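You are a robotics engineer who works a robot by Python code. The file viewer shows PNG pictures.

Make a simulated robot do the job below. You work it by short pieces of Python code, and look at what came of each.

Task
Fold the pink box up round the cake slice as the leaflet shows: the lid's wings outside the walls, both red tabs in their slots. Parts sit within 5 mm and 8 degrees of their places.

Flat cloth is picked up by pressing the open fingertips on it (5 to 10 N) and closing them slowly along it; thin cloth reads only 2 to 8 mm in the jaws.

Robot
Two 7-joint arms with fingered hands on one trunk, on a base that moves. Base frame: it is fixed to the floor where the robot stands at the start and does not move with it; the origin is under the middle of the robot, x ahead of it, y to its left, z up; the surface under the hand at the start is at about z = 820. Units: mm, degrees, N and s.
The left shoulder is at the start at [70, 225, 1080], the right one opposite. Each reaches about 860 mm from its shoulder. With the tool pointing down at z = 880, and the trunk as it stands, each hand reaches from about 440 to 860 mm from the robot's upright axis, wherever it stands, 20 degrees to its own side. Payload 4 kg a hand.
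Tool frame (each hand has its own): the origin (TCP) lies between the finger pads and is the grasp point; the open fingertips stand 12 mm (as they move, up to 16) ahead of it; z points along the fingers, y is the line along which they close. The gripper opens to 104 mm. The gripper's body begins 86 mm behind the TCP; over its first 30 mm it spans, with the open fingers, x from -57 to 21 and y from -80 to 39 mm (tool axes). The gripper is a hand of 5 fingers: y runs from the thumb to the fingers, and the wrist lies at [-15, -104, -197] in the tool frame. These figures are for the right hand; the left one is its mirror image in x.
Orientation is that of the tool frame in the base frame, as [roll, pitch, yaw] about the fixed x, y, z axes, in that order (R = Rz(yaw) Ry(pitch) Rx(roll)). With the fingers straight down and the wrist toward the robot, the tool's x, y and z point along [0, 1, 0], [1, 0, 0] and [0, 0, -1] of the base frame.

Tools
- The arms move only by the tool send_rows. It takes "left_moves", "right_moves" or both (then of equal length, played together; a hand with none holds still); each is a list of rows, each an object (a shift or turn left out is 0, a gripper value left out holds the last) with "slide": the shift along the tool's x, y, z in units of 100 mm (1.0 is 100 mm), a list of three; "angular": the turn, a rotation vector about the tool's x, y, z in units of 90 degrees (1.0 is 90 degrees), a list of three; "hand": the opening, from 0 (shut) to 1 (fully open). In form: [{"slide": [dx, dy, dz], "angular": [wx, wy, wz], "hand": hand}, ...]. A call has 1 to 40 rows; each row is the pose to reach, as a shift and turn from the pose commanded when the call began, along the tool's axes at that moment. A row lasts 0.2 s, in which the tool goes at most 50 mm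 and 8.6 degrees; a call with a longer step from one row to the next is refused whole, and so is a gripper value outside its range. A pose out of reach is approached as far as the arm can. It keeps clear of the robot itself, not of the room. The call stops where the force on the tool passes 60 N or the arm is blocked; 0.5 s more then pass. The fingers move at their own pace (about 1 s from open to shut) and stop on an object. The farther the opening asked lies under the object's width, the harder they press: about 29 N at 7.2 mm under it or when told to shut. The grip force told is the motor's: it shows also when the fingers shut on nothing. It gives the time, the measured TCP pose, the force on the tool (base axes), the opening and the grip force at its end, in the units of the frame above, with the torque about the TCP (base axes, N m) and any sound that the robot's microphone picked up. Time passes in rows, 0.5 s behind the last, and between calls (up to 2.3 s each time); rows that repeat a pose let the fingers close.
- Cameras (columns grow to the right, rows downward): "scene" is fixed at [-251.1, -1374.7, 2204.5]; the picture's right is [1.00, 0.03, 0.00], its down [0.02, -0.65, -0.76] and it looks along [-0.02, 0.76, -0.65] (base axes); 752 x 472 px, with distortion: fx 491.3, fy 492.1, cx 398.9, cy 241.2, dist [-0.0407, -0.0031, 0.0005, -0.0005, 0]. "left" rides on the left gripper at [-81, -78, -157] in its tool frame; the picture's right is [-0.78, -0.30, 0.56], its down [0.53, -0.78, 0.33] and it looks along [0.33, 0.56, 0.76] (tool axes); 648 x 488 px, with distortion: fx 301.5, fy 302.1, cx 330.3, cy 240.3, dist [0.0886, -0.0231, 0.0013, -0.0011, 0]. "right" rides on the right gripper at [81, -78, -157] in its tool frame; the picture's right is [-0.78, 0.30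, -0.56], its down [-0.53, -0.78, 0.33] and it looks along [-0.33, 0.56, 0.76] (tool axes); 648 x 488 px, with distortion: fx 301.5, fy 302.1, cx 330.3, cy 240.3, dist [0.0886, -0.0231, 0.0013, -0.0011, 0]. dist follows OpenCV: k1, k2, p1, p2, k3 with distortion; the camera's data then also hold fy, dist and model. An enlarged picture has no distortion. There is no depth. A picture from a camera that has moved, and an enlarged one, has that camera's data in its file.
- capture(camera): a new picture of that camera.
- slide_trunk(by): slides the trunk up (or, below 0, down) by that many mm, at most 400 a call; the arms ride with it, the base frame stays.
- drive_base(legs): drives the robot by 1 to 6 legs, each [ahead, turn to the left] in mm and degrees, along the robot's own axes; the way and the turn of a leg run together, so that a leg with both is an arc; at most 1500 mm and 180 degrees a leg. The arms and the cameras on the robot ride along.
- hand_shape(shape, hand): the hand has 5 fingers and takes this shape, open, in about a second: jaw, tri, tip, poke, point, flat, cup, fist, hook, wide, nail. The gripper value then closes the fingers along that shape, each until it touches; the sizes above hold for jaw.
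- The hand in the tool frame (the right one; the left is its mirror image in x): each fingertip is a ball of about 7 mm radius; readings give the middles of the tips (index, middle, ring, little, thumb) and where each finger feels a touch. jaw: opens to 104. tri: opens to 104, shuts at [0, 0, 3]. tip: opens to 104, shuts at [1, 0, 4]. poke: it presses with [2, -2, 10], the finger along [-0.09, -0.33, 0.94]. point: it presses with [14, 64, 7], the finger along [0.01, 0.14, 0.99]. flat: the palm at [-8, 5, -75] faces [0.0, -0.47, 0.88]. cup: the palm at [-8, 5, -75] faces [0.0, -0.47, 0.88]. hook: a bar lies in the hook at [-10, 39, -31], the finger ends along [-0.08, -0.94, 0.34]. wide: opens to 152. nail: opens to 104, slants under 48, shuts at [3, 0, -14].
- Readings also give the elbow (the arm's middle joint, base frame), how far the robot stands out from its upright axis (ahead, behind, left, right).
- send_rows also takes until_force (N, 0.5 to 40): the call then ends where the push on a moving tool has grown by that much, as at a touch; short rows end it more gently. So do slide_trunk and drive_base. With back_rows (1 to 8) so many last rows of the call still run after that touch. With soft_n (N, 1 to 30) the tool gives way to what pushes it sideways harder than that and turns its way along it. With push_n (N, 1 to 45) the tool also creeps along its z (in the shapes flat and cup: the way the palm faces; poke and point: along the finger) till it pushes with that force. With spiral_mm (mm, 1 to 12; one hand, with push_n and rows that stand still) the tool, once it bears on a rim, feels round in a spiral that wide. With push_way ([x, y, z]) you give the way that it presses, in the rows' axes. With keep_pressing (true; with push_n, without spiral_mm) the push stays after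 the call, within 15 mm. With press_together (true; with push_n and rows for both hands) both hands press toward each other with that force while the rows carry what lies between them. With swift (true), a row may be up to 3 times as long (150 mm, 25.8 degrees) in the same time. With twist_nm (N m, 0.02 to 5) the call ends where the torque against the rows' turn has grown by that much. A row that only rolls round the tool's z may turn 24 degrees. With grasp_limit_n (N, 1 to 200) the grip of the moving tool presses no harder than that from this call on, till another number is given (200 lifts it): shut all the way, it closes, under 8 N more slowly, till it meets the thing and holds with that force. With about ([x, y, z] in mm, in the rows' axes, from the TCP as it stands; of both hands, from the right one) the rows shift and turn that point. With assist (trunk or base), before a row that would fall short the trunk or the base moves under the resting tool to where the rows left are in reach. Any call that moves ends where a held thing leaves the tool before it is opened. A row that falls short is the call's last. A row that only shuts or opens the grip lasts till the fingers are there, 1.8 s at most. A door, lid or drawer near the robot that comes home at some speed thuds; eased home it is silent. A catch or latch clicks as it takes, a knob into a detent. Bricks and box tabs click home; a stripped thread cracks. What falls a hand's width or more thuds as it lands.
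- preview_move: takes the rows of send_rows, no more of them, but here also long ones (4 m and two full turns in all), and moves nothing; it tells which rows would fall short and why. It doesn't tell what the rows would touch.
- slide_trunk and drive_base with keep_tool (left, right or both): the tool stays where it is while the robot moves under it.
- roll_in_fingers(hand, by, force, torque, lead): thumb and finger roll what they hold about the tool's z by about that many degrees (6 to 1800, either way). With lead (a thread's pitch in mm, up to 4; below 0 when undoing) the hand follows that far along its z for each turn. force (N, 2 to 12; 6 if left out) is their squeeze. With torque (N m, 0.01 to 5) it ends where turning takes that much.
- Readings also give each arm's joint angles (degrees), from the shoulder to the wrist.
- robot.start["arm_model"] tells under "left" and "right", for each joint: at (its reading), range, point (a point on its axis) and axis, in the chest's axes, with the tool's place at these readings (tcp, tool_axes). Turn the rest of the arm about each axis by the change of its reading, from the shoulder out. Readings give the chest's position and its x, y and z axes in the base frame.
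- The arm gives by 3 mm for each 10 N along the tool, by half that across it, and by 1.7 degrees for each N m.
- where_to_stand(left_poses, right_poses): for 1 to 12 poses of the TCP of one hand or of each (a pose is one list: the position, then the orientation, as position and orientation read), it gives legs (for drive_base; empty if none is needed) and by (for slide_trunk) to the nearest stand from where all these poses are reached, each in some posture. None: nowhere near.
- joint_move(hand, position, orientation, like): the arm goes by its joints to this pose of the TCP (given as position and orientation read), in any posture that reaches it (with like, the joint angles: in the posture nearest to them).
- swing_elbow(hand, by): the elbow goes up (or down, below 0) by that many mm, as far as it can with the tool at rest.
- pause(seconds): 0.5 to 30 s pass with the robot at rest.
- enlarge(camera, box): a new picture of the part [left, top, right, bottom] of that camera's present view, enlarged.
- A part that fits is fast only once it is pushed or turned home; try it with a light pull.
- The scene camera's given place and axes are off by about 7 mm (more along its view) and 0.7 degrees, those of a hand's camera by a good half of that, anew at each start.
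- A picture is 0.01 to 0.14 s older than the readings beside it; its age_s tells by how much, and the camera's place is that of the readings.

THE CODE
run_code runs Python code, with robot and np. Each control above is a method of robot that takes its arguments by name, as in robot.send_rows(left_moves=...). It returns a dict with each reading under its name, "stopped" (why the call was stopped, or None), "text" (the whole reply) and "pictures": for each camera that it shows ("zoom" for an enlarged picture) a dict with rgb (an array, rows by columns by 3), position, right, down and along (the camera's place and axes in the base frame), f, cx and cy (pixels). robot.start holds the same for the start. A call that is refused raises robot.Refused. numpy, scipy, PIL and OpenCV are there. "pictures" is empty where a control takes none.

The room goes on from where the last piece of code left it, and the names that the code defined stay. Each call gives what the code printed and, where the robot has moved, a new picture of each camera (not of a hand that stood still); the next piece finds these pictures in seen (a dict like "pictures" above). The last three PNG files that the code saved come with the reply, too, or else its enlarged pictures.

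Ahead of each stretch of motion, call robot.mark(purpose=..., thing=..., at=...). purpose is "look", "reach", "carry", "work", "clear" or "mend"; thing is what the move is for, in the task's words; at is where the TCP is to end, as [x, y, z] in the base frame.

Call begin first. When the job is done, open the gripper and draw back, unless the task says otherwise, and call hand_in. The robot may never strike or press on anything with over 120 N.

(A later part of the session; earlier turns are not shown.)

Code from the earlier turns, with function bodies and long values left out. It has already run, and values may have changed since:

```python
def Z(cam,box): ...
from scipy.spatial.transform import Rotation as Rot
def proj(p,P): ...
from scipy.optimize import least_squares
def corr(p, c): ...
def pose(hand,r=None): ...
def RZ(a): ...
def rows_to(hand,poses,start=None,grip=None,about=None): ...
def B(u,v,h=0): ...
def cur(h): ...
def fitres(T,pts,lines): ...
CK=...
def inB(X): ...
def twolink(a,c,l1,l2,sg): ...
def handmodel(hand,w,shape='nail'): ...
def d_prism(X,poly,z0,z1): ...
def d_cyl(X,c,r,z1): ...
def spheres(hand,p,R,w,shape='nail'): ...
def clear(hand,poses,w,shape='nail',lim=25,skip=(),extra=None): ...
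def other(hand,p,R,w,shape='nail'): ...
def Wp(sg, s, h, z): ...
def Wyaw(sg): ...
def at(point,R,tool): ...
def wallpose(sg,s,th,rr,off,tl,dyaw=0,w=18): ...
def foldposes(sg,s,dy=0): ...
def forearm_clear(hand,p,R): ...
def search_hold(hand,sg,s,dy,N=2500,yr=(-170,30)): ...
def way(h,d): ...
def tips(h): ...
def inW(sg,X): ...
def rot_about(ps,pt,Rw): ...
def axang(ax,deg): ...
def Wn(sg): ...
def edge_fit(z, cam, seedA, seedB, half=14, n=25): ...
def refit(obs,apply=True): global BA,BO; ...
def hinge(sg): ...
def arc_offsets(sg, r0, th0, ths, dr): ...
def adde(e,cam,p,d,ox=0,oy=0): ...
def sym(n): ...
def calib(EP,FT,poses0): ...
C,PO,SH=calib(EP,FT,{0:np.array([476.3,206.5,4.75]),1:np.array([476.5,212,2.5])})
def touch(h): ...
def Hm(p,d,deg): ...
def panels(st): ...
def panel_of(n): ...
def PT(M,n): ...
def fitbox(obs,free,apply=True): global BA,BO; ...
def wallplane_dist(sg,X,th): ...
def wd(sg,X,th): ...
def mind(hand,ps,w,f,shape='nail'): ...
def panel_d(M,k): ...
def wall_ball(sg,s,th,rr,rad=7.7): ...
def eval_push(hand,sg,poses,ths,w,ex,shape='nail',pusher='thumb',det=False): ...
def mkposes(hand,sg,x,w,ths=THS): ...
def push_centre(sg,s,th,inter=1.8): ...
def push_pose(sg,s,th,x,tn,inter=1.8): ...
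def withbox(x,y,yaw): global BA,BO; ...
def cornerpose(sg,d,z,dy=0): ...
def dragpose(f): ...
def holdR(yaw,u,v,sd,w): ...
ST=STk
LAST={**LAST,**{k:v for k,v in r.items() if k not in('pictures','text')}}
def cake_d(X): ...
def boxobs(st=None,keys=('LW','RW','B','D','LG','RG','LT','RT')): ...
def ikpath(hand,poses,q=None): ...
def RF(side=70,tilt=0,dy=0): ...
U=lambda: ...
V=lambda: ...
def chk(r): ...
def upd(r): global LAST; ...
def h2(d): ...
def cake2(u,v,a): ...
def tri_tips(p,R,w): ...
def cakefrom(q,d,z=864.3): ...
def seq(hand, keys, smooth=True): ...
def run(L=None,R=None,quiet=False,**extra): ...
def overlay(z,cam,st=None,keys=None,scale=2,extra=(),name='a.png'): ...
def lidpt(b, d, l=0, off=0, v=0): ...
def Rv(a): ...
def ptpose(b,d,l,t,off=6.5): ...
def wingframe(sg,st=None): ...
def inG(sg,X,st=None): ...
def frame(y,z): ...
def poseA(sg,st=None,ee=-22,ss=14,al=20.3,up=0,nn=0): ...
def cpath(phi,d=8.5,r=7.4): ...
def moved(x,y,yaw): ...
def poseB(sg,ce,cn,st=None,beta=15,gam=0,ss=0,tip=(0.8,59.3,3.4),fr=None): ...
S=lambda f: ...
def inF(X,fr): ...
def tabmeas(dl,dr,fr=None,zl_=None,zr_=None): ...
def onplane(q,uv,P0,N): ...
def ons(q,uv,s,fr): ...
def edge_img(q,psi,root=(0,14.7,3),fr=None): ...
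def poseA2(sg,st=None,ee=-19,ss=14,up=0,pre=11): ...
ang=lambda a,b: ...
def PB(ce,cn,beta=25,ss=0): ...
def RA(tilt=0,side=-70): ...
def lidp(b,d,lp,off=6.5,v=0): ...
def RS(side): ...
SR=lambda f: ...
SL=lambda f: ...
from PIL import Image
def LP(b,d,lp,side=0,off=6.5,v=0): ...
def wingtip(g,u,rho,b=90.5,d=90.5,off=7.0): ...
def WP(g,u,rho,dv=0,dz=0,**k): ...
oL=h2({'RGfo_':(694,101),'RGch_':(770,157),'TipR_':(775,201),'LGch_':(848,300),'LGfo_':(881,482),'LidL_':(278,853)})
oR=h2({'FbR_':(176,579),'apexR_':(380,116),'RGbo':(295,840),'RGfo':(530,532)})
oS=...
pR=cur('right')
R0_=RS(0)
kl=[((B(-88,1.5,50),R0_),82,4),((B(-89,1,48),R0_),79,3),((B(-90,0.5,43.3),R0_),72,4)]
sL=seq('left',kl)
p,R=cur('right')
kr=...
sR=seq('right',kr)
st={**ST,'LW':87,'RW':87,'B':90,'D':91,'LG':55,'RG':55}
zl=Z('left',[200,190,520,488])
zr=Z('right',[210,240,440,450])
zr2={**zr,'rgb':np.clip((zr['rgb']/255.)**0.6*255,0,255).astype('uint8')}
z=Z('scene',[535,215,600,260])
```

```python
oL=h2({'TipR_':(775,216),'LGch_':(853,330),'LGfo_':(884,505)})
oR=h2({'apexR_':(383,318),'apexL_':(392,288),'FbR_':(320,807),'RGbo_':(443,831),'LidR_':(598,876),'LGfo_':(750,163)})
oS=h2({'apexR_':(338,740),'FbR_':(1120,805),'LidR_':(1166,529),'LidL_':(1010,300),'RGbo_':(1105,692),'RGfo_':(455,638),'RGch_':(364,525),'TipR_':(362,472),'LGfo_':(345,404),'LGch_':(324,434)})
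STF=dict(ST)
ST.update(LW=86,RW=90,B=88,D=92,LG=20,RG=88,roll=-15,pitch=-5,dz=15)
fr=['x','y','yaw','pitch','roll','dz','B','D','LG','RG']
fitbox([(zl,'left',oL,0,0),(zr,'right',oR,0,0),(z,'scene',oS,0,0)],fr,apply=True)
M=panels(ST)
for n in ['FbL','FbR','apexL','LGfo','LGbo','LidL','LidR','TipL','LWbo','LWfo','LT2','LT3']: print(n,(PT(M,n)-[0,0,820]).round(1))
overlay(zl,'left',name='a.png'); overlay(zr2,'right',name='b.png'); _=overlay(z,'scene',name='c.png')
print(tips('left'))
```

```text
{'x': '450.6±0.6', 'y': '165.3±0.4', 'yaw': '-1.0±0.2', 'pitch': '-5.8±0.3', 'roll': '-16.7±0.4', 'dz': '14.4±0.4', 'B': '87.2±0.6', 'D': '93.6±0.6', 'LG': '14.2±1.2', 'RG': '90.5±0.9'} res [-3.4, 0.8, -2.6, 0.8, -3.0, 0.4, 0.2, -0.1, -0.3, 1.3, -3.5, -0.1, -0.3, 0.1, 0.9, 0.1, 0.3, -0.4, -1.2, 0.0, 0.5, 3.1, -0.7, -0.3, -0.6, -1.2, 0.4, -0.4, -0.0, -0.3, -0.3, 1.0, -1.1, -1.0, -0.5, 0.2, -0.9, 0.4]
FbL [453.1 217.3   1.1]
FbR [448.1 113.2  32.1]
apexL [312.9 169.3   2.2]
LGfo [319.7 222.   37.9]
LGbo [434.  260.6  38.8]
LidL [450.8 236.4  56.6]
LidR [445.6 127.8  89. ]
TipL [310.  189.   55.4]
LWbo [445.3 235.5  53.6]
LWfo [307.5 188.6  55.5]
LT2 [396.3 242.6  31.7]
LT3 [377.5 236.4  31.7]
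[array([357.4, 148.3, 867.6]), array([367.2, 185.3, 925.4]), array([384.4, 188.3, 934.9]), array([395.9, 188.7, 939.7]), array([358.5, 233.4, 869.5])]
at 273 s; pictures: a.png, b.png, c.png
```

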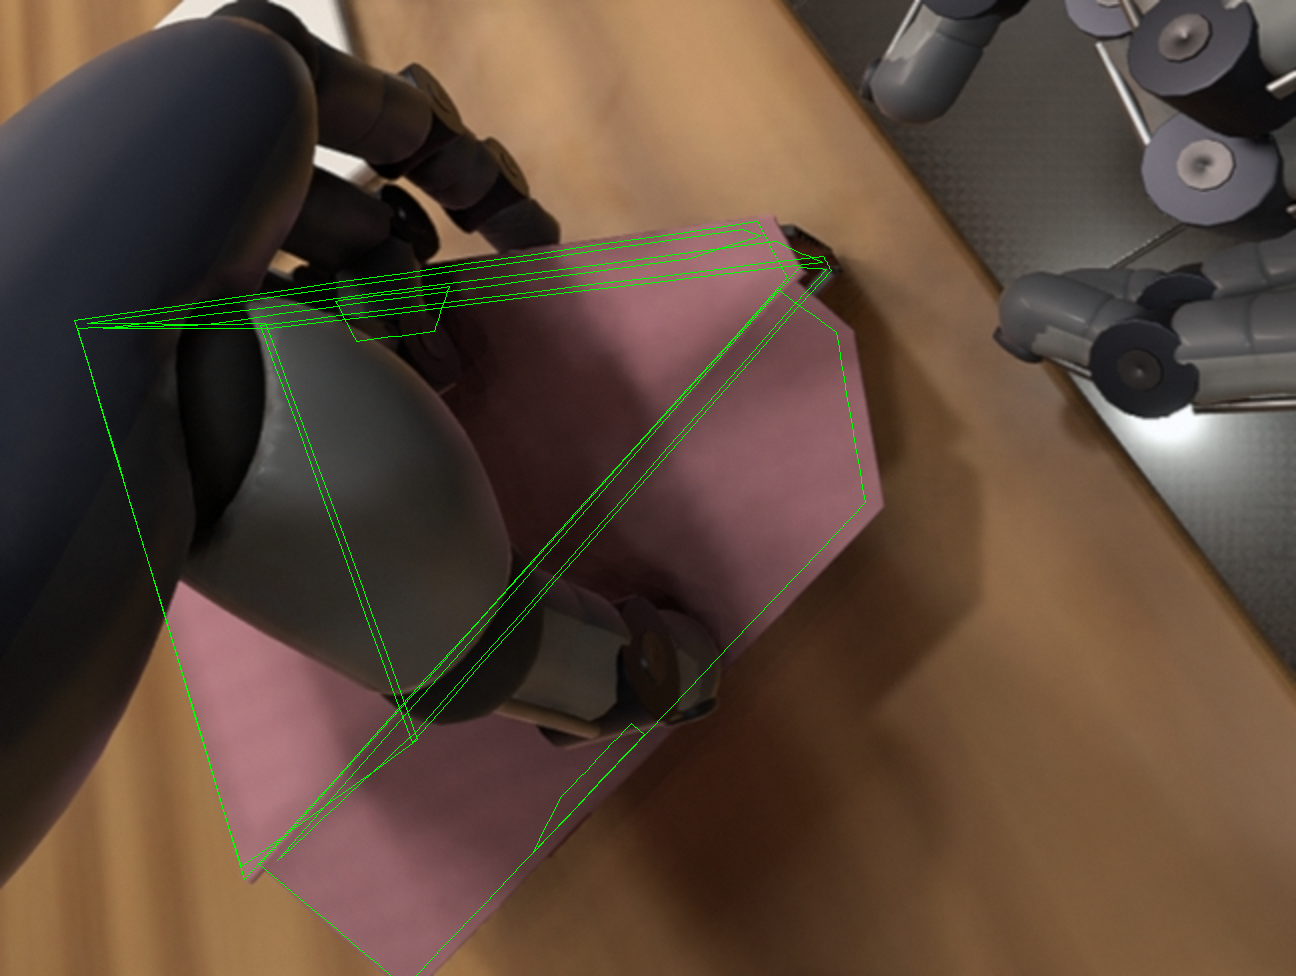

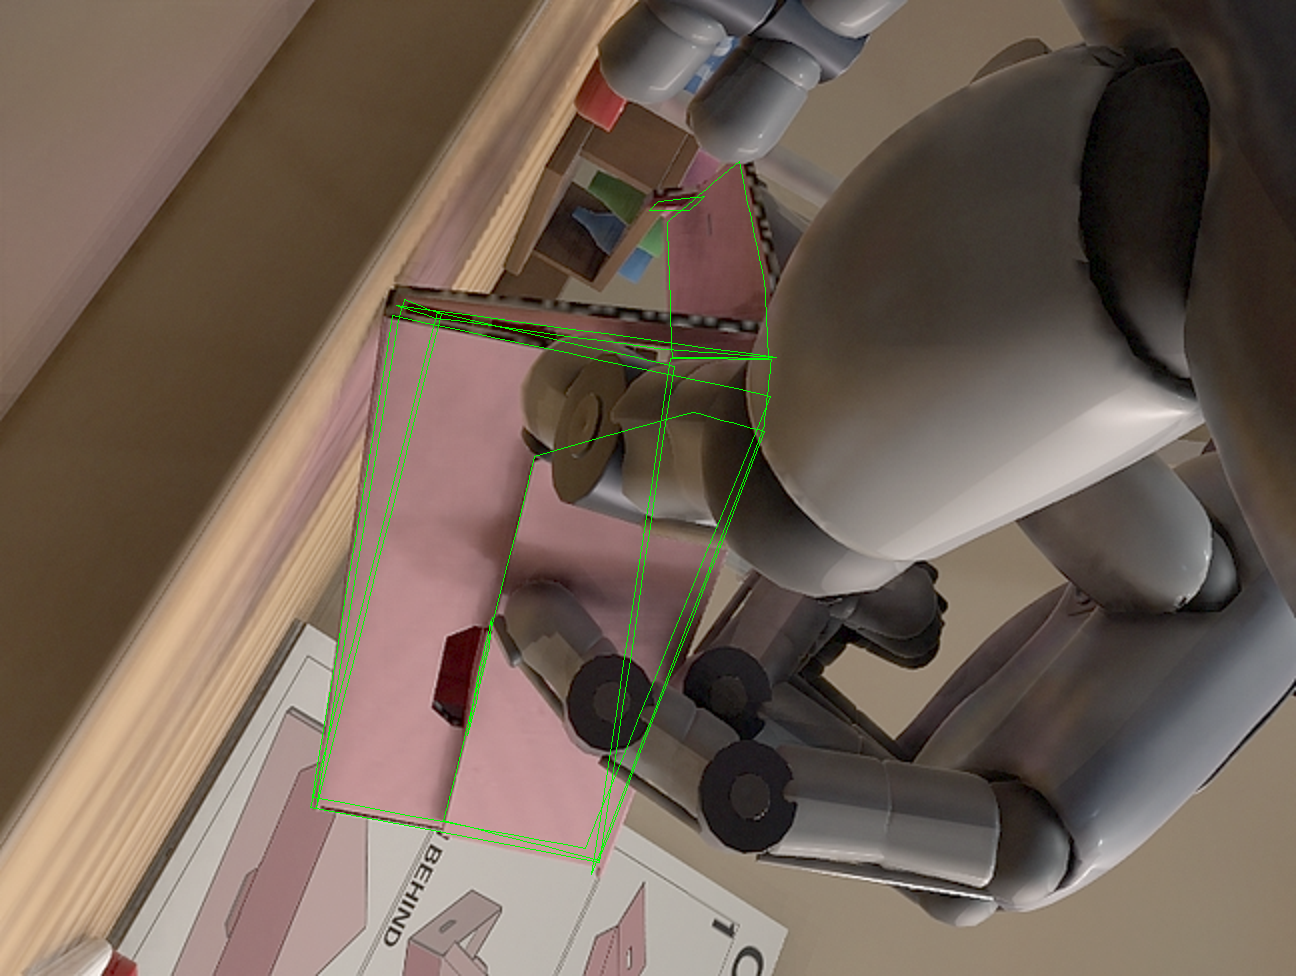

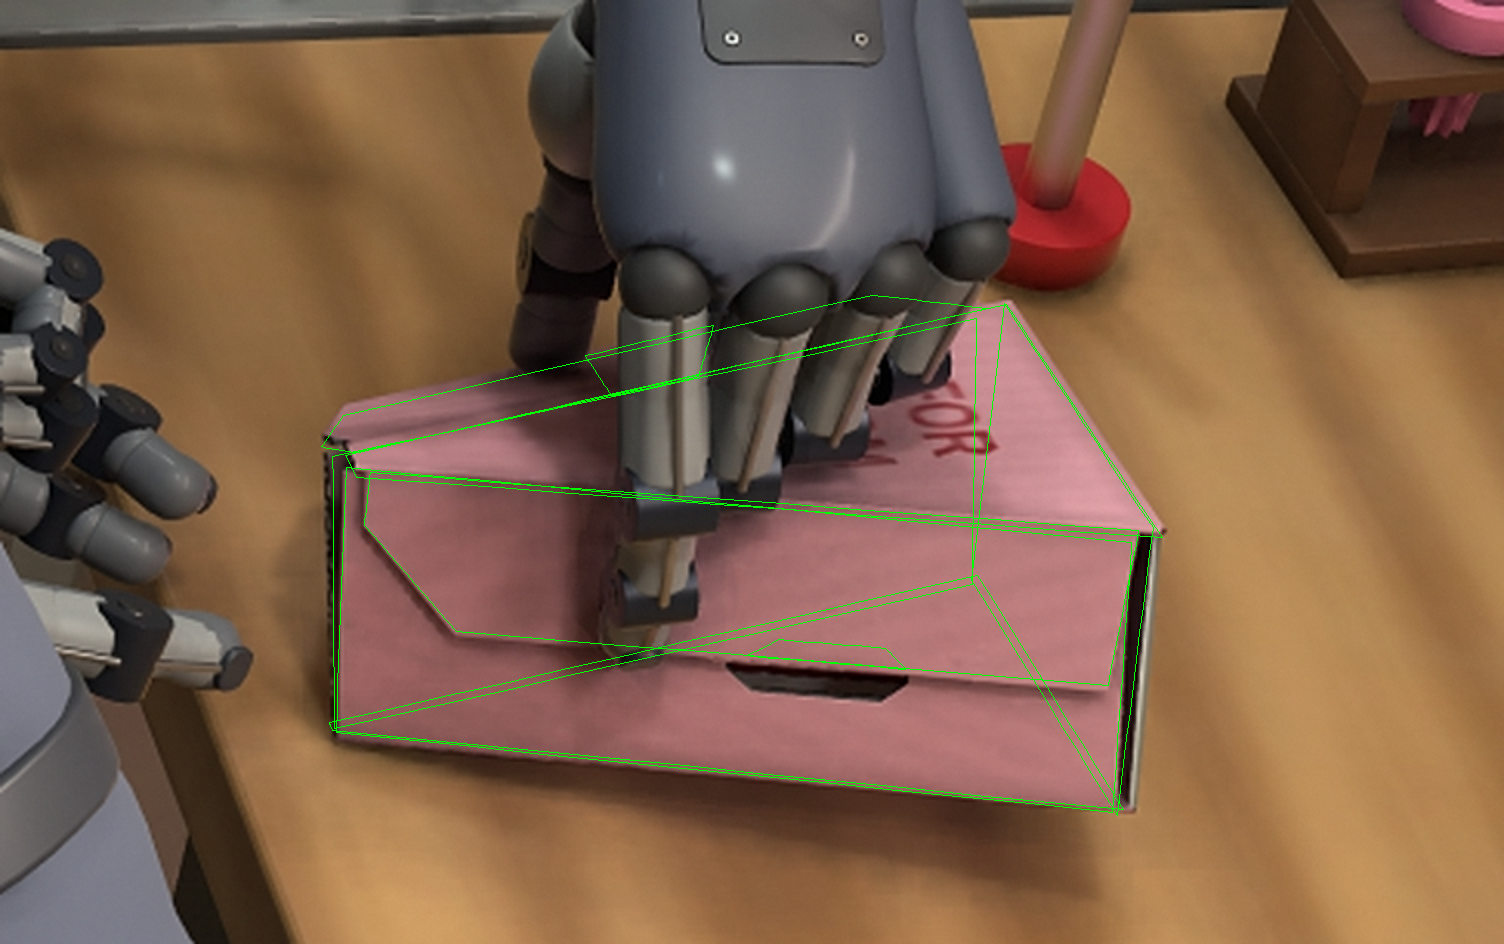

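```python
M=panels(ST); nF=M['F'][:3,2]; ax=np.cross(nF,[0,0,1]); th=np.degrees(np.arcsin(np.linalg.norm(ax))); ax/=np.linalg.norm(ax)
e0=(M['F']@np.array([-70,27.8,-2.2,1]))[:3]; print(ax.round(3),th,e0.round(1))
e0[2]=820.
def rotp(P,c,axis,deg):
    Q=Rot.from_rotvec(np.radians(deg)*np.array(axis)).as_matrix(); return (c+Q@(P[0]-c),Q@P[1])
Pm=pose('left'); Pc=cur('left'); print(Pm[0],Pc[0])
kn_t=np.array([12.7,24.5,-22.8])
P1=rotp(Pm,e0,ax,th); kn=P1[0]+P1[1]@kn_t; print('knuckle after unroll',kn.round(1))
P2=rotp(P1,kn,ax,4.0)
for P in (Pm,P1,P2): print([(P[0]+P[1]@np.array(t)).round(1) for t in (LAST['left_fingertips'][0],LAST['left_fingertips'][4])])
Q=Rot.from_rotvec(np.radians(th)*ax).as_matrix(); F2=Q@M['F'][:3,:3]; o2=e0+Q@(M['F'][:3,3]-e0); print('box after',o2.round(1),np.degrees(np.arctan2(F2[1,0],F2[0,0])))
kl=[]
for f in (0.2,0.5,0.8,1.0):
    P=rotp(Pm,e0,ax,th*f); kl.append(((P[0]-[0,0,6.0-1.5*f],P[1]),72,2))
kl.append(((P2[0]-[0,0,3.5],P2[1]),76,2))
sL=seq('left',kl)
print(robot.preview_move(left_moves=rows_to('left',sL[0],cur('left'),sL[1]/104))['text'])
print(clear('left',sL[0],sL[1],'tip',lim=60,extra=other('right',*pose('right'),34,'tri'),skip=('cake',)))
```

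```text
[ 0.953  0.302 -0.   ] 17.60065844769637 [382.4 192.5 819.5]
[358.8 182.4 871.7] [359.60385168 183.67122989 865.5       ]
knuckle after unroll [377.6 137.6 882.1]
[array([357.4, 148.3, 867.6]), array([358.5, 233.4, 869.5])]
[array([361.3, 136.1, 855. ]), array([363.7, 217.1, 881.2])]
[array([360.7, 137.9, 855.3]), array([363.7, 217. , 886.7])]
box after [451.5 162.5 821.8] -1.8585567628177595
every row is in reach
left fingertips at the last pose, as now bent (base frame): [[360.0, 138.0, 852.0], [377.0, 153.0, 918.0], [394.0, 152.0, 925.0], [406.0, 151.0, 928.0], [363.0, 218.0, 882.0]]
{'table': (21.0, 'indextip', 8)}
at 273 s; pictures: scene
```

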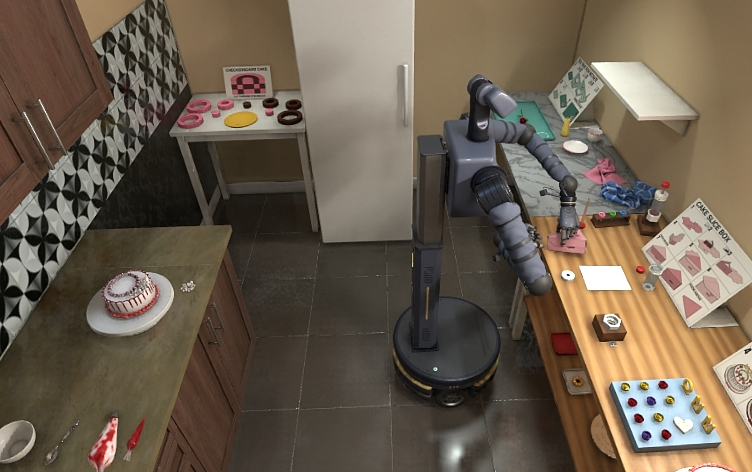

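```python
ST.update(x=451.5,y=163,yaw=-1.9,pitch=0,roll=0,dz=0,LW=70,RW=90,LG=8,RG=90); BO=np.array([451.5,163,822.2]); BA=-1.9
sR=seq('right',[((B(-168,5,22),RA(8)),80,10)])
robot.mark(purpose='mend',thing='pink box (roll it back flat)',at=kl[-1][0][0].tolist())
r=run(L=sL,R=sR)
print([inB(t) for t in tips('right')],[inB(t) for t in tips('left')])
pl=robot.capture(camera='left')['pictures']['left']; overlay(pl,'left',name='a.png')
zr=Z('right',[210,220,440,450]); zr2={**zr,'rgb':np.clip((zr['rgb']/255.)**0.6*255,0,255).astype('uint8')}; overlay(zr2,'right',name='b.png')
z=Z('scene',[537,218,602,263]); _=overlay(z,'scene',name='c.png')
```

```text
time: 276.7 | left_position: [361.5, 166.2, 870.1] | left_orientation: [-159.2, 6.0, 0.6] | left_wrist_force: [-0.5, -1.4, 3.2] | left_torque: [0.03, -0.05, -0.08] | left_grip_width: 78.1 | left_grip_force: 0.1 | left_fingertips: [[-0.2, 36.5, 4.3], [8.4, -2.7, -54.0], [25.0, -5.2, -61.8], [37.4, -6.6, -67.8], [0.7, -54.3, 3.0]] | left_touch: [-, [13.4, 22.2, -24.1], -, -, [0.7, -51.7, 8.4]] | left_joint angles: [76.0, 11.5, -101.5, 83.6, 89.9, -61.6, -23.5] | right_position: [283.6, 174.4, 845.8] | right_orientation: [-157.2, 68.5, -160.6] | right_wrist_force: [0.5, -0.8, -0.1] | right_torque: [0.0, 0.07, 0.03] | right_grip_width: 80.1 | right_grip_force: 0.0 | right_fingertips: [[8.7, 46.8, 3.7], [-8.9, 46.9, 4.0], [-26.2, -6.2, -54.8], [-36.2, -8.4, -62.1], [0.0, -48.3, 3.4]] | right_joint angles: [30.5, 33.2, -103.8, 118.8, -48.6, -67.6, 7.1] | left joints allow a turn about the tool's z of: [70.0, -150.0] | right joints allow a turn about the tool's z of: [180.0, -140.0]
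[array([-167.7,   50.8,    7.6]), array([-161.4,   53.3,   23.9]), array([-210.7,    5.9,   67.4]), array([-214.2,    5.4,   79.5]), array([-165. ,  -42.2,   29.3])] [array([-90.6, -32.4,  31. ]), array([-75.6, -15.8,  98.2]), array([-58.2, -15.5, 104.6]), array([-45.2, -15.7, 109.4]), array([-89.9,  52. ,  64.2])]
at 277 s; pictures: scene, right, left, a.png, b.png, c.png
```

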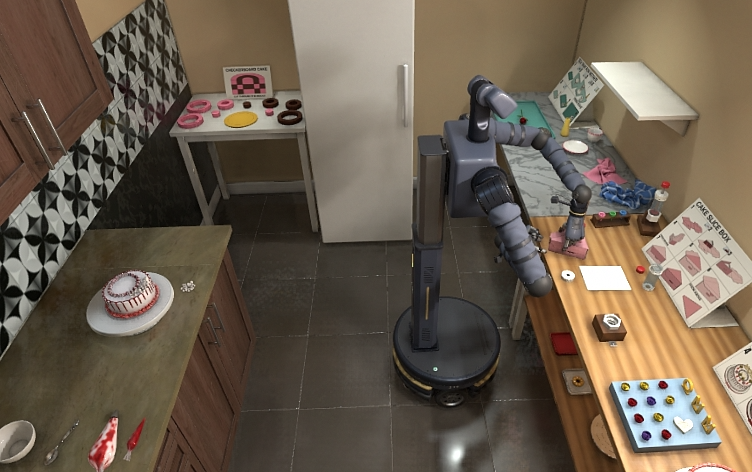

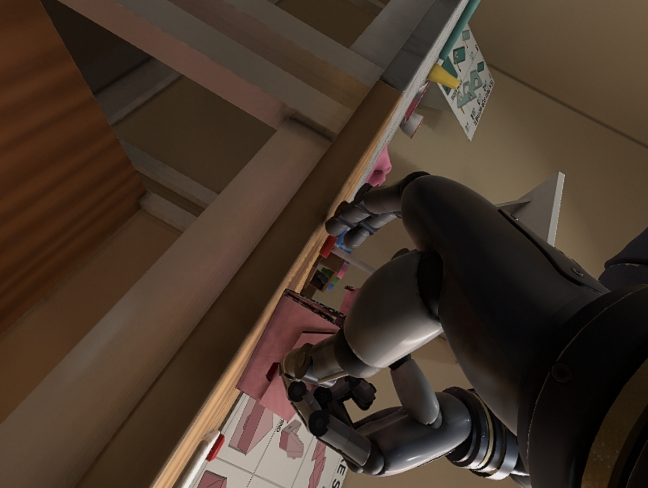

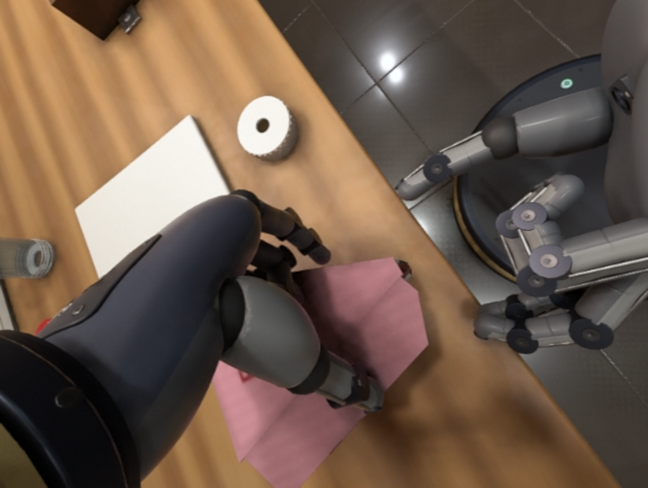

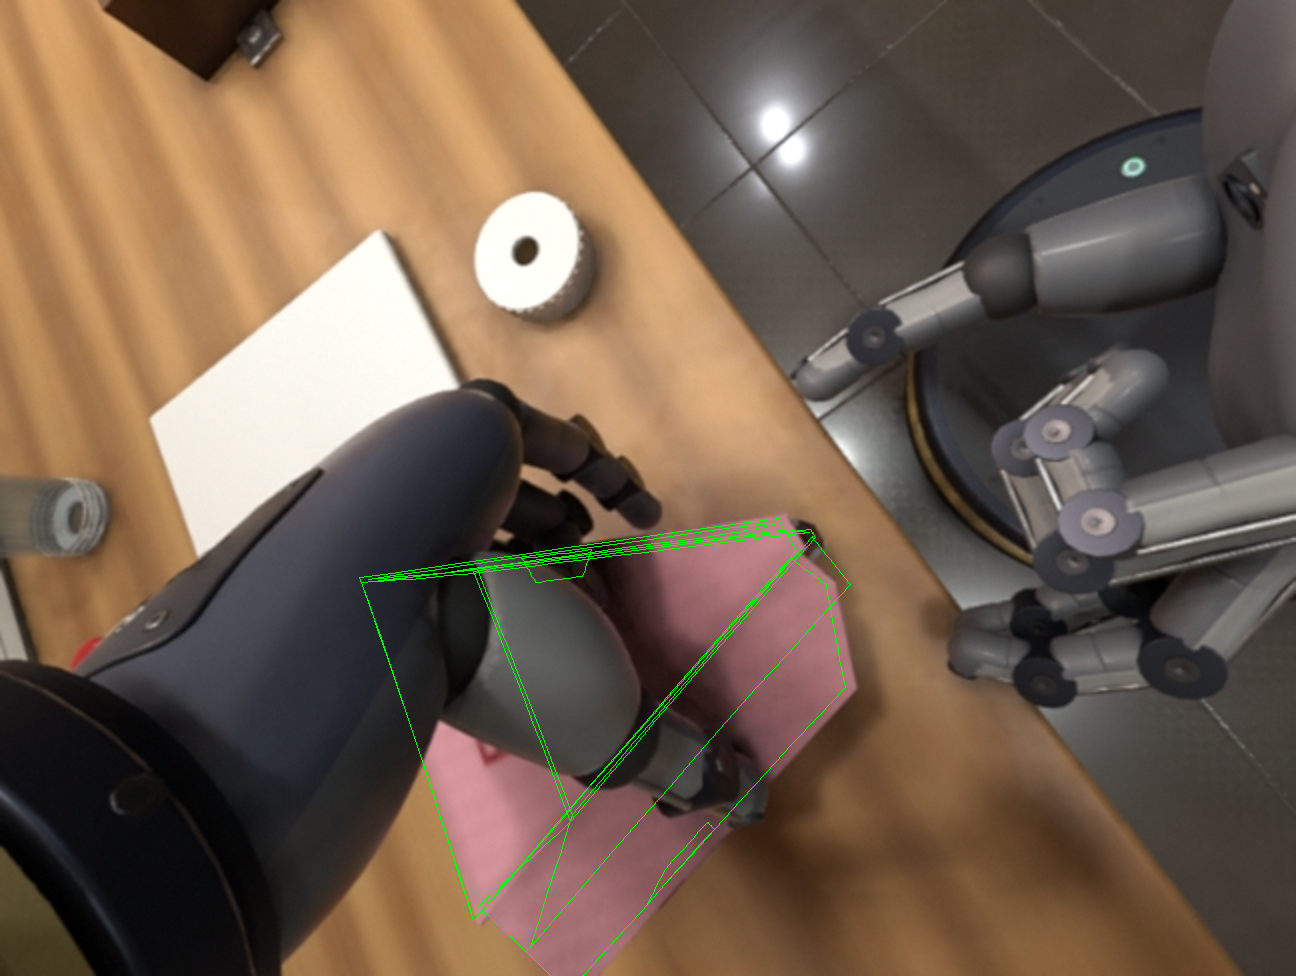

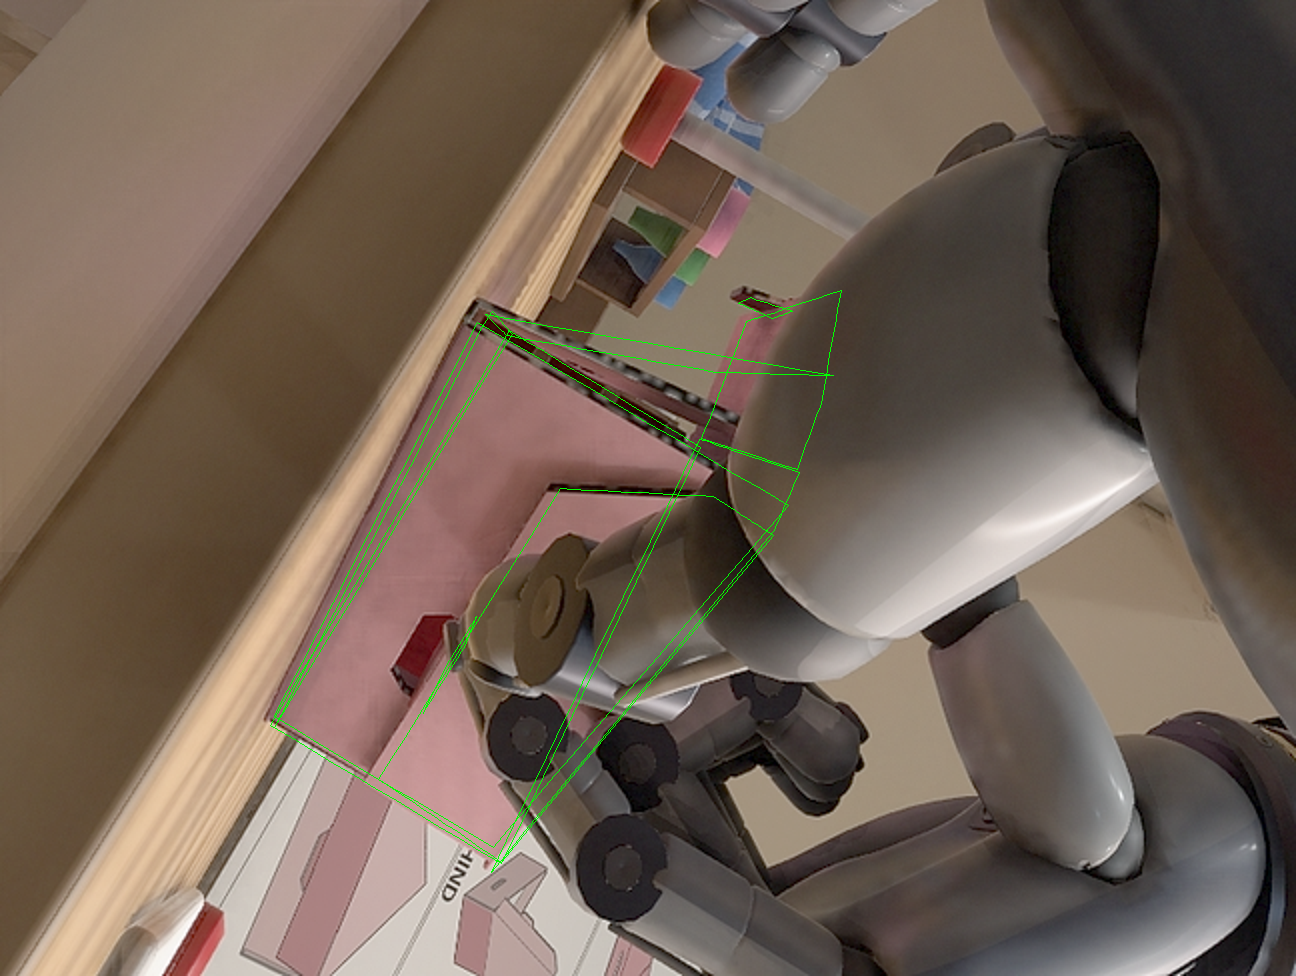

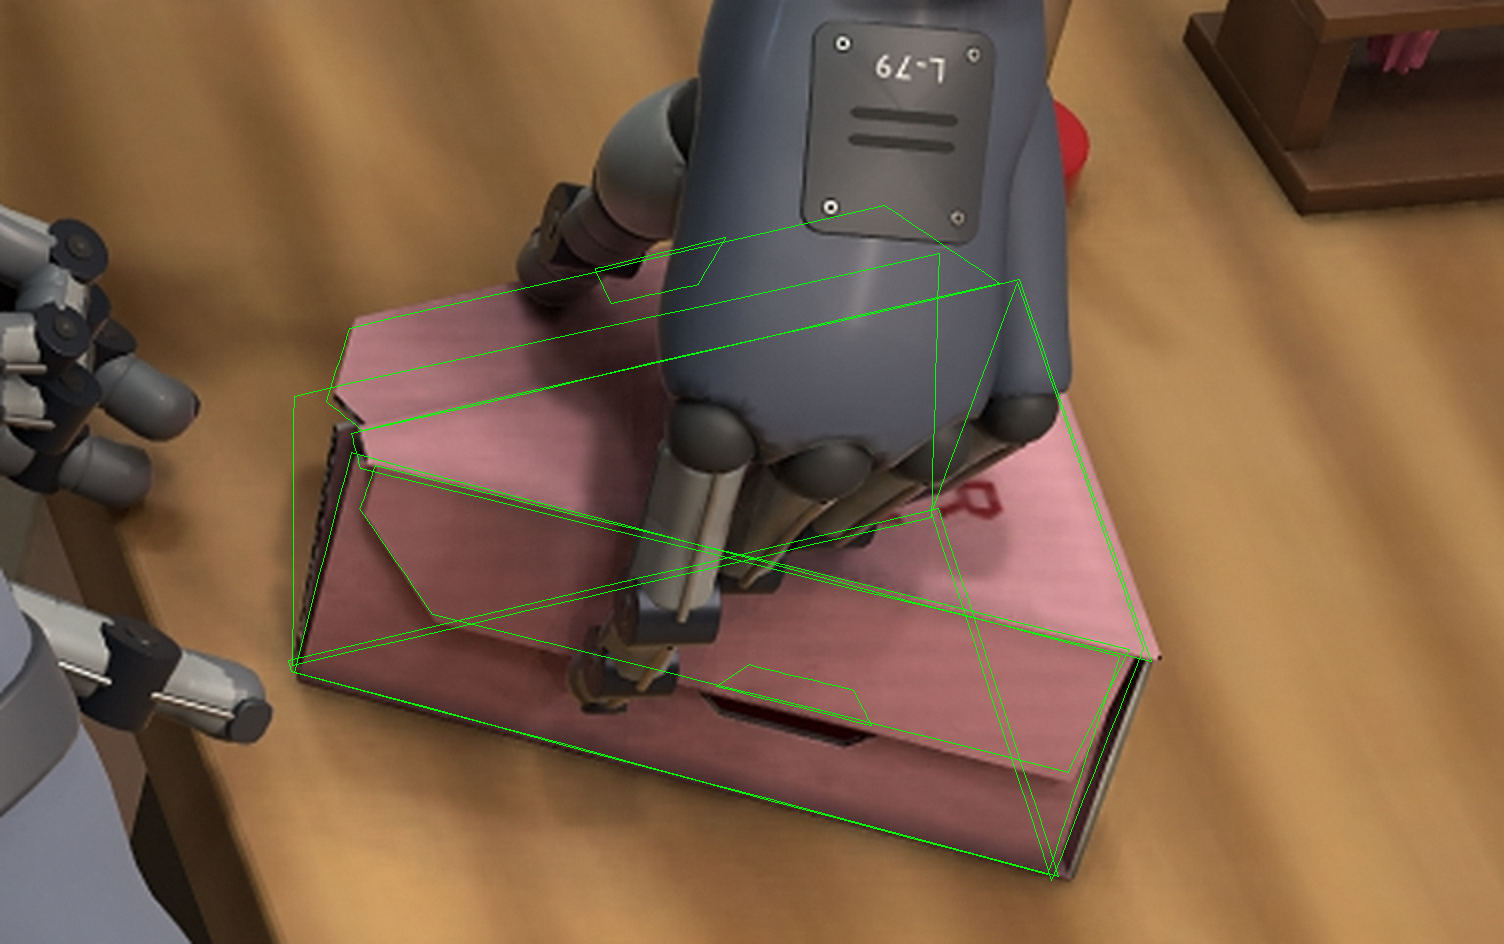

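```python
oL=h2({'TipR_':(788,514),'LGch_':(836,582),'LGfo_':(857,689),'LidL_':(477,924)})
oR=[(k,((v[0]+.5)/2-.5,(v[1]+.5)/2-.5)) for k,v in [('apexR_',(464,322)),('apexL_',(476,298)),('FbR_',(267,718)),('RGbo_',(366,776)),('LidR_',(486,866)),('RGfo_',(550,490)),('LWfh-LWfo',(735,424)),('RWfh-RWfo',(710,464))]]
oS=h2({'apexR_':(299,680),'FbR_':(1062,880),'LidR_':(1162,655),'RGbo_':(1072,779),'RGfo_':(435,621),'TipR_':(368,462),'LGfo_':(357,318),'LGch_':(334,393),'LWfo':(338,427)})
ST['LW']=82
fr=['x','y','yaw','B','D','LG','RG','LW','RW']
fitbox([(pl,'left',oL,0,0)],['x','y','yaw','LG'],apply=False)
fitbox([(pl,'left',oL,0,0),(zr,'right',oR,0,0),(z,'scene',oS,0,0)],fr+['roll','pitch'],apply=False)
fitbox([(pl,'left',oL,0,0),(zr,'right',oR,0,0),(z,'scene',oS,0,0)],fr,apply=True)
def gam(zz,g=0.5): return {**zz,'rgb':np.clip((zz['rgb']/255.)**g*255,0,255).astype('uint8')}
za=Z('right',[280,280,350,335]); Image.fromarray(gam(za)['rgb']).resize((1296,976),Image.BICUBIC).save('a.png')
zb=Z('right',[255,350,300,395]); Image.fromarray(gam(zb)['rgb']).resize((1296,976),Image.BICUBIC).save('b.png')
zc=Z('scene',[563,246,583,258]); Image.fromarray(gam(zc,0.4)['rgb']).resize((1504,944),Image.BICUBIC).save('c.png')
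```

```text
{'x': '448.7±0.3', 'y': '163.8±0.4', 'yaw': '-1.8±0.2', 'LG': '5.1±4.4'} res [-0.4, 0.1, 0.2, 0.1, 0.0, 0.0, 0.1, -0.1]
{'x': '453.4±0.4', 'y': '164.6±0.5', 'yaw': '-1.4±0.2', 'B': '88.5±0.5', 'D': '92.4±0.5', 'LG': '6.4±1.6', 'RG': '91.3±0.9', 'LW': '82.3±0.6', 'RW': '90.5±1.1', 'roll': '1.1±0.3', 'pitch': '-0.3±0.2'} res [-3.6, 0.7, -3.1, 0.4, -3.4, 0.0, -3.6, 1.8, 0.3, -0.3, 0.2, 1.0, -0.2, -1.1, 2.0, 0.4, 2.7, 1.7, 0.5, 0.4, -0.3, 0.2, 0.6, 0.6, -1.4, 0.0, -0.7, -0.4, -0.5, 0.1, -0.9, 0.8, -1.3, -0.4, -1.2, 0.4, -0.4, 0.3, -0.0, -0.0]
{'x': '452.7±0.4', 'y': '164.0±0.4', 'yaw': '-1.4±0.2', 'B': '88.3±0.5', 'D': '93.0±0.5', 'LG': '5.2±1.5', 'RG': '91.8±0.9', 'LW': '82.9±0.7', 'RW': '90.1±1.1'} res [-3.2, 0.9, -2.7, 0.6, -3.0, 0.2, -2.2, 1.5, 0.7, 0.6, 0.5, 1.8, 0.4, 0.3, 3.1, 1.0, 4.2, 1.7, 0.5, 0.5, -0.8, 0.2, 0.3, 0.3, -1.4, -1.2, -0.4, -1.3, -0.5, 0.1, -1.2, 0.6, -1.7, -0.3, -1.5, 0.4, -0.4, -0.1, -0.3, -0.0]
at 277 s; pictures: a.png, b.png, c.png
```

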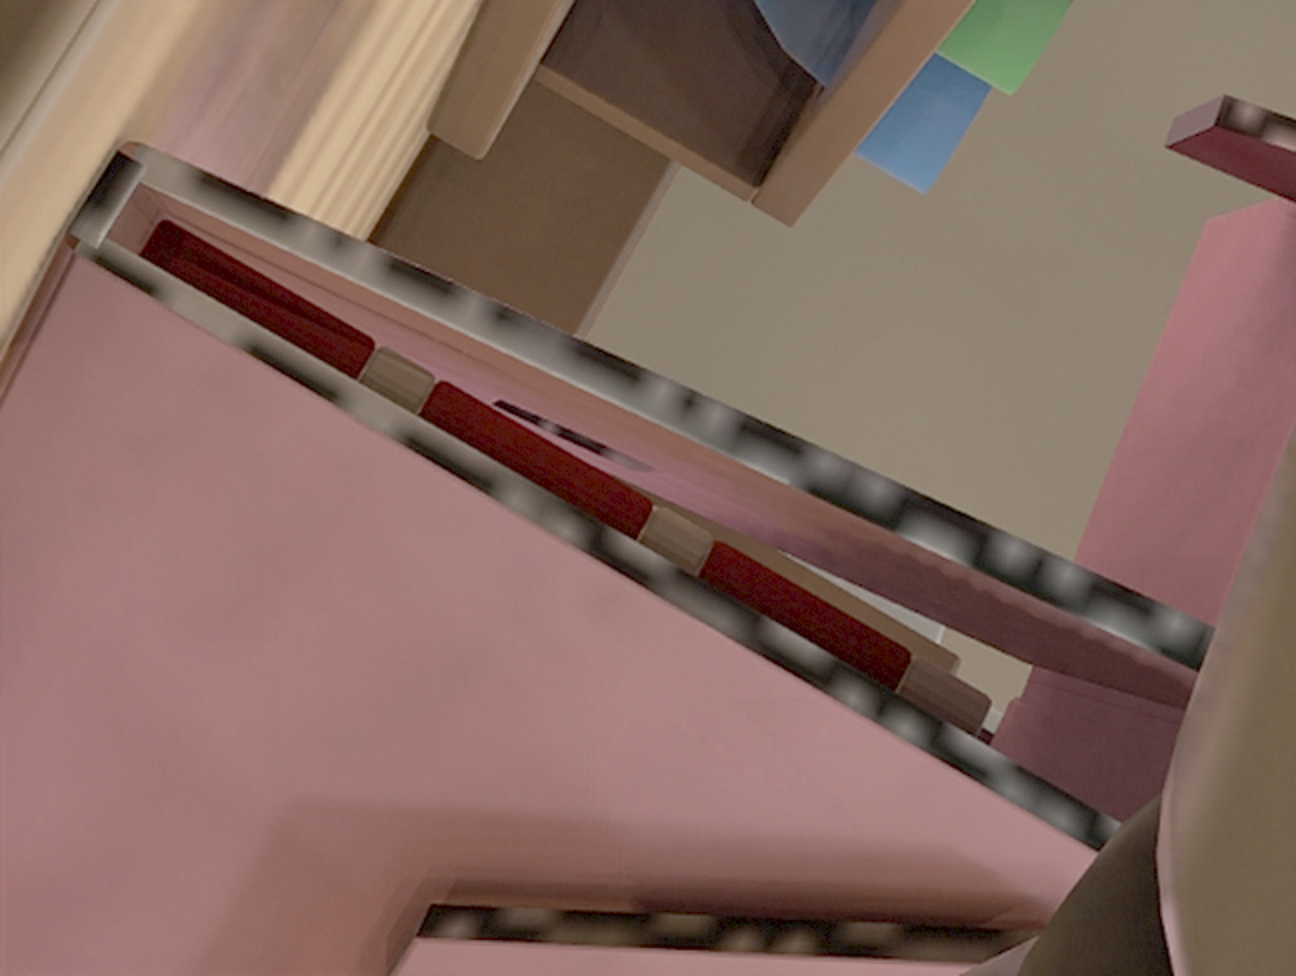

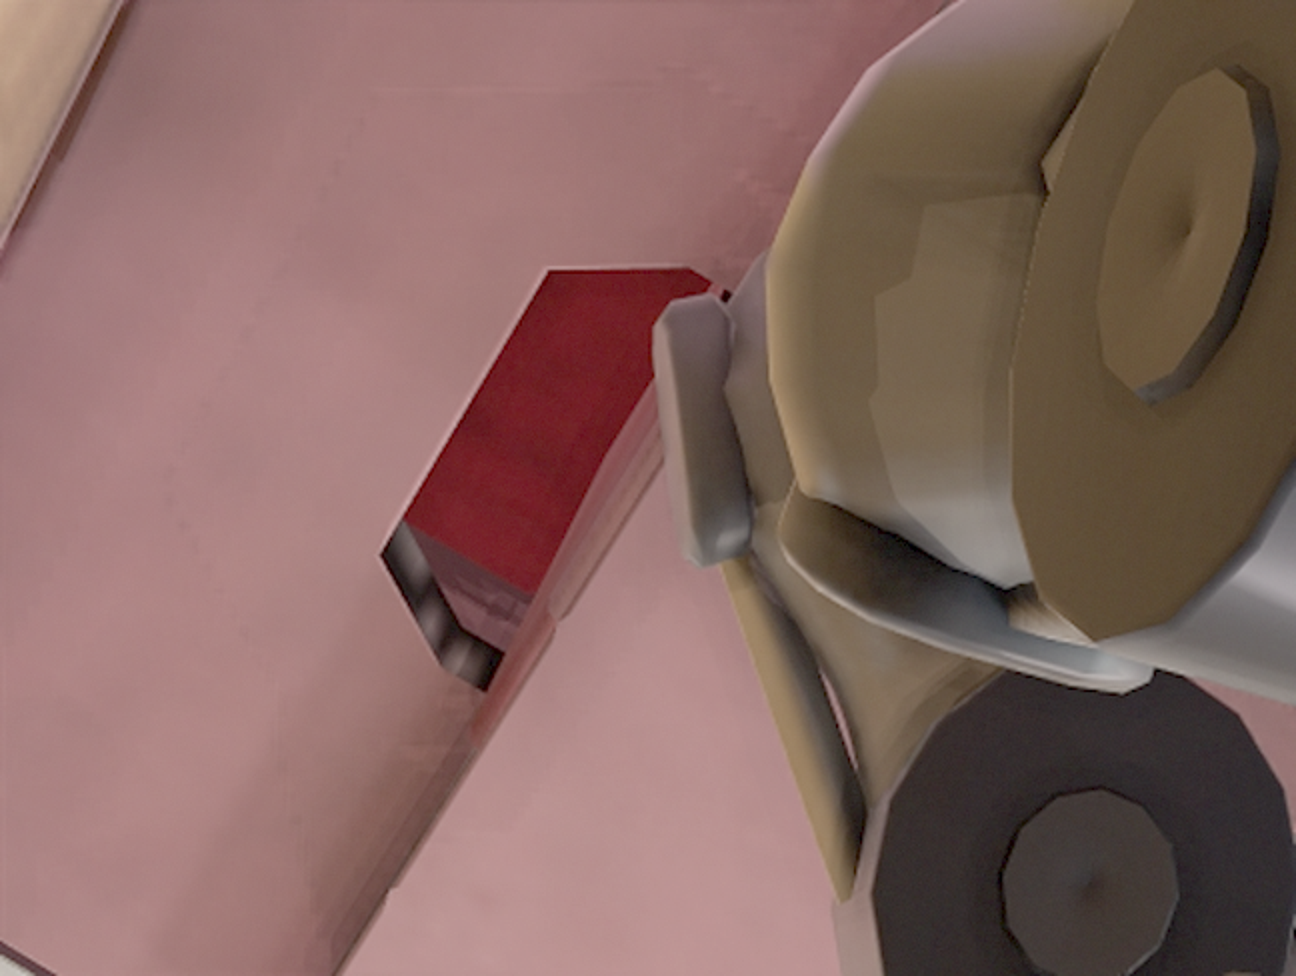

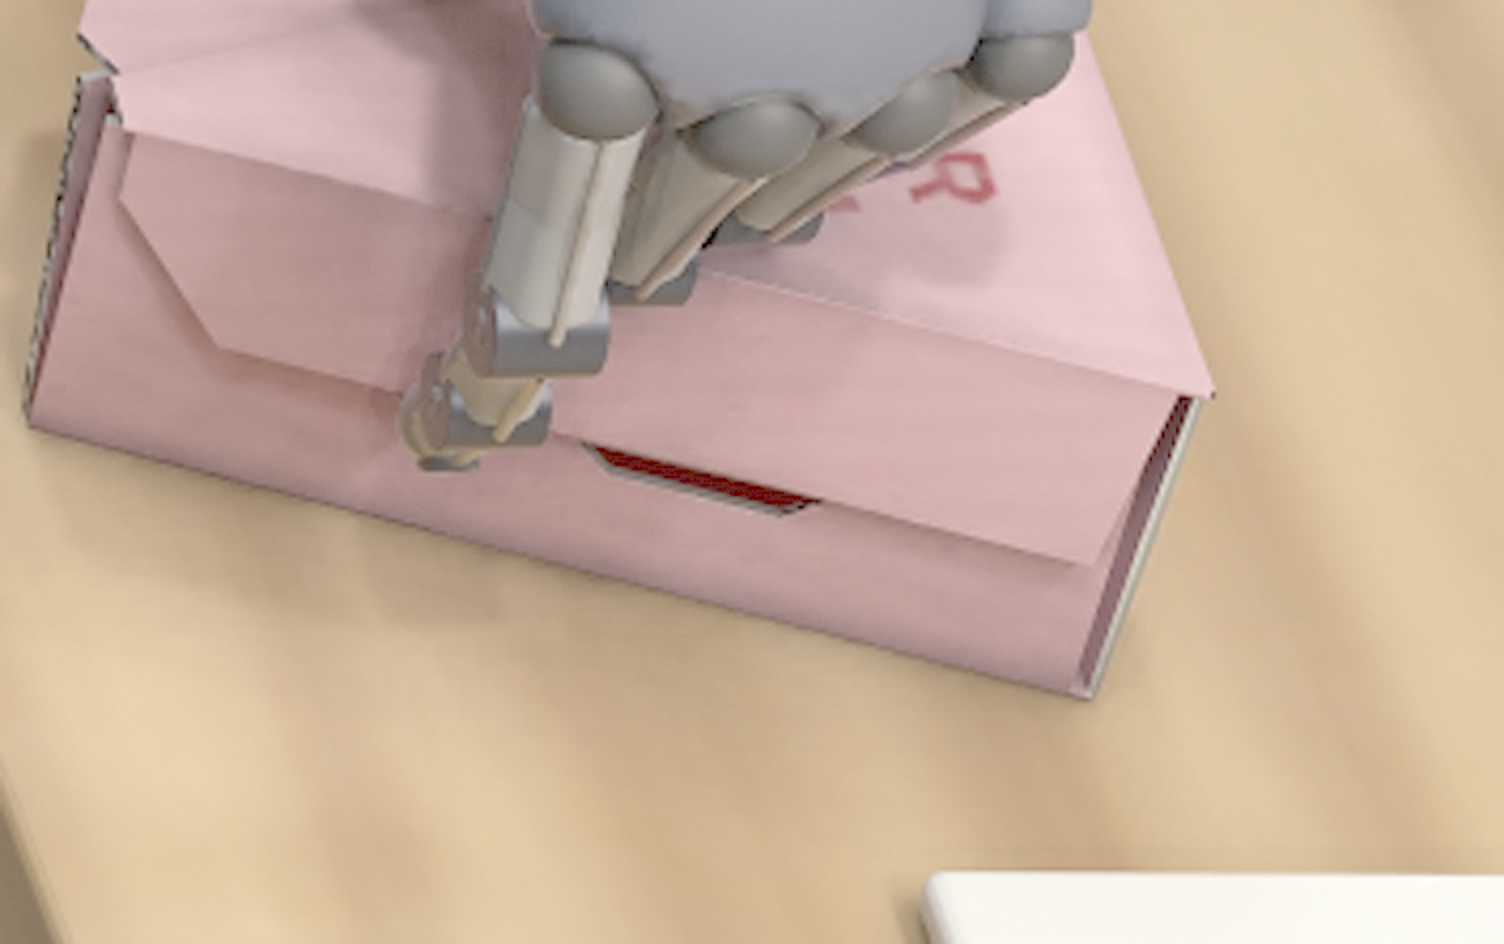

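```python
hh=lambda L_:[(k,((v[0]+.5)/2-.5,(v[1]+.5)/2-.5)) for k,v in L_]
oa=hh([('apexL',(140,183)),('apexR',(103,243)),('RWfh-RWfo',(640,541)),('RWfh-RWfo',(1000,752)),('LWfh-LWfo',(700,438)),('LWfh-LWfo',(1190,668)),('RGfo_',(418,936))])
ob=hh([('RS4_',(545,268)),('RS3_',(381,554)),('RS2_',(444,668)),('RS5_',(690,266))])
STk=dict(ST)
fitbox([(za,'right',oa,0,0),(zb,'right',ob,0,0),(zr,'right',oR[2:5],0,0)],['x','y','yaw','dz','roll','pitch','LW','RG'],apply=True)
MF=panels(ST)['F']; qa=corr(za,C['right']); qb=corr(zb,C['right'])
def ck(x,n): return (MF@np.r_[np.array([x[0],x[1],0])+RZ(x[2])@(np.array(CK[n],float)*[1,0.98,1]),1])[:3]
def dl(q,a,b,uv):
    A_,B_=proj(q,np.array([a,b])); t=(B_-A_)/np.linalg.norm(B_-A_); w=np.array(uv)-A_; return t[0]*w[1]-t[1]*w[0]
def f(x): return [dl(qa,ck(x,'TL'),ck(x,'tl'),(495,349)),dl(qa,ck(x,'TL'),ck(x,'tl'),(187,172)),dl(qa,ck(x,'BL'),ck(x,'bl'),(480,329)),dl(qb,ck(x,'BR'),ck(x,'br'),(203,260)),dl(qb,ck(x,'BR'),ck(x,'br'),(267,297))]
for u0 in (-49,-46,-43):
    s=least_squares(lambda y:f([u0,*y]),[0,0]); print(u0,s.x.round(1),s.fun.round(1))
s=least_squares(f,[-46,0,0]); print(s.x.round(1),s.fun.round(1))
_=overlay(gam(za),'right',keys=['LW','RW','F'],extra=[ck(s.x,n) for n in('TL','BL','tl','bl')],name='a.png')
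ST.clear(); ST.update(STk); BO=np.array([ST['x'],ST['y'],822.2]); BA=ST['yaw']
```

```text
{'x': '458.0±4.8', 'y': '164.2±0.4', 'yaw': '-2.3±0.7', 'dz': '-1.6±0.7', 'roll': '-0.1±0.6', 'pitch': '-0.1±0.4', 'LW': '83.5±0.8', 'RG': '90.1±1.1'} res [0.8, 0.2, 0.6, 0.5, -0.8, -0.8, -0.2, -0.3, -0.6, -0.2, -0.9, -0.4, -0.0, -0.0, -0.8, -0.5, 1.1, 0.8, 2.3, 0.3, -0.2, -0.1, -0.4, 0.2]
-49 [7.7 1.3] [  3.    1.3  31.6 -11.8 -11.3]
-46 [8.5 1. ] [  3.3   1.7  36.5 -13.7 -13.1]
-43 [9.3 0.7] [  3.8   2.1  41.3 -15.5 -15. ]
[-67.2   2.9   3.2] [ 0.8 -0.8 -0.  -0.3  0.3]
at 277 s; pictures: a.png
```

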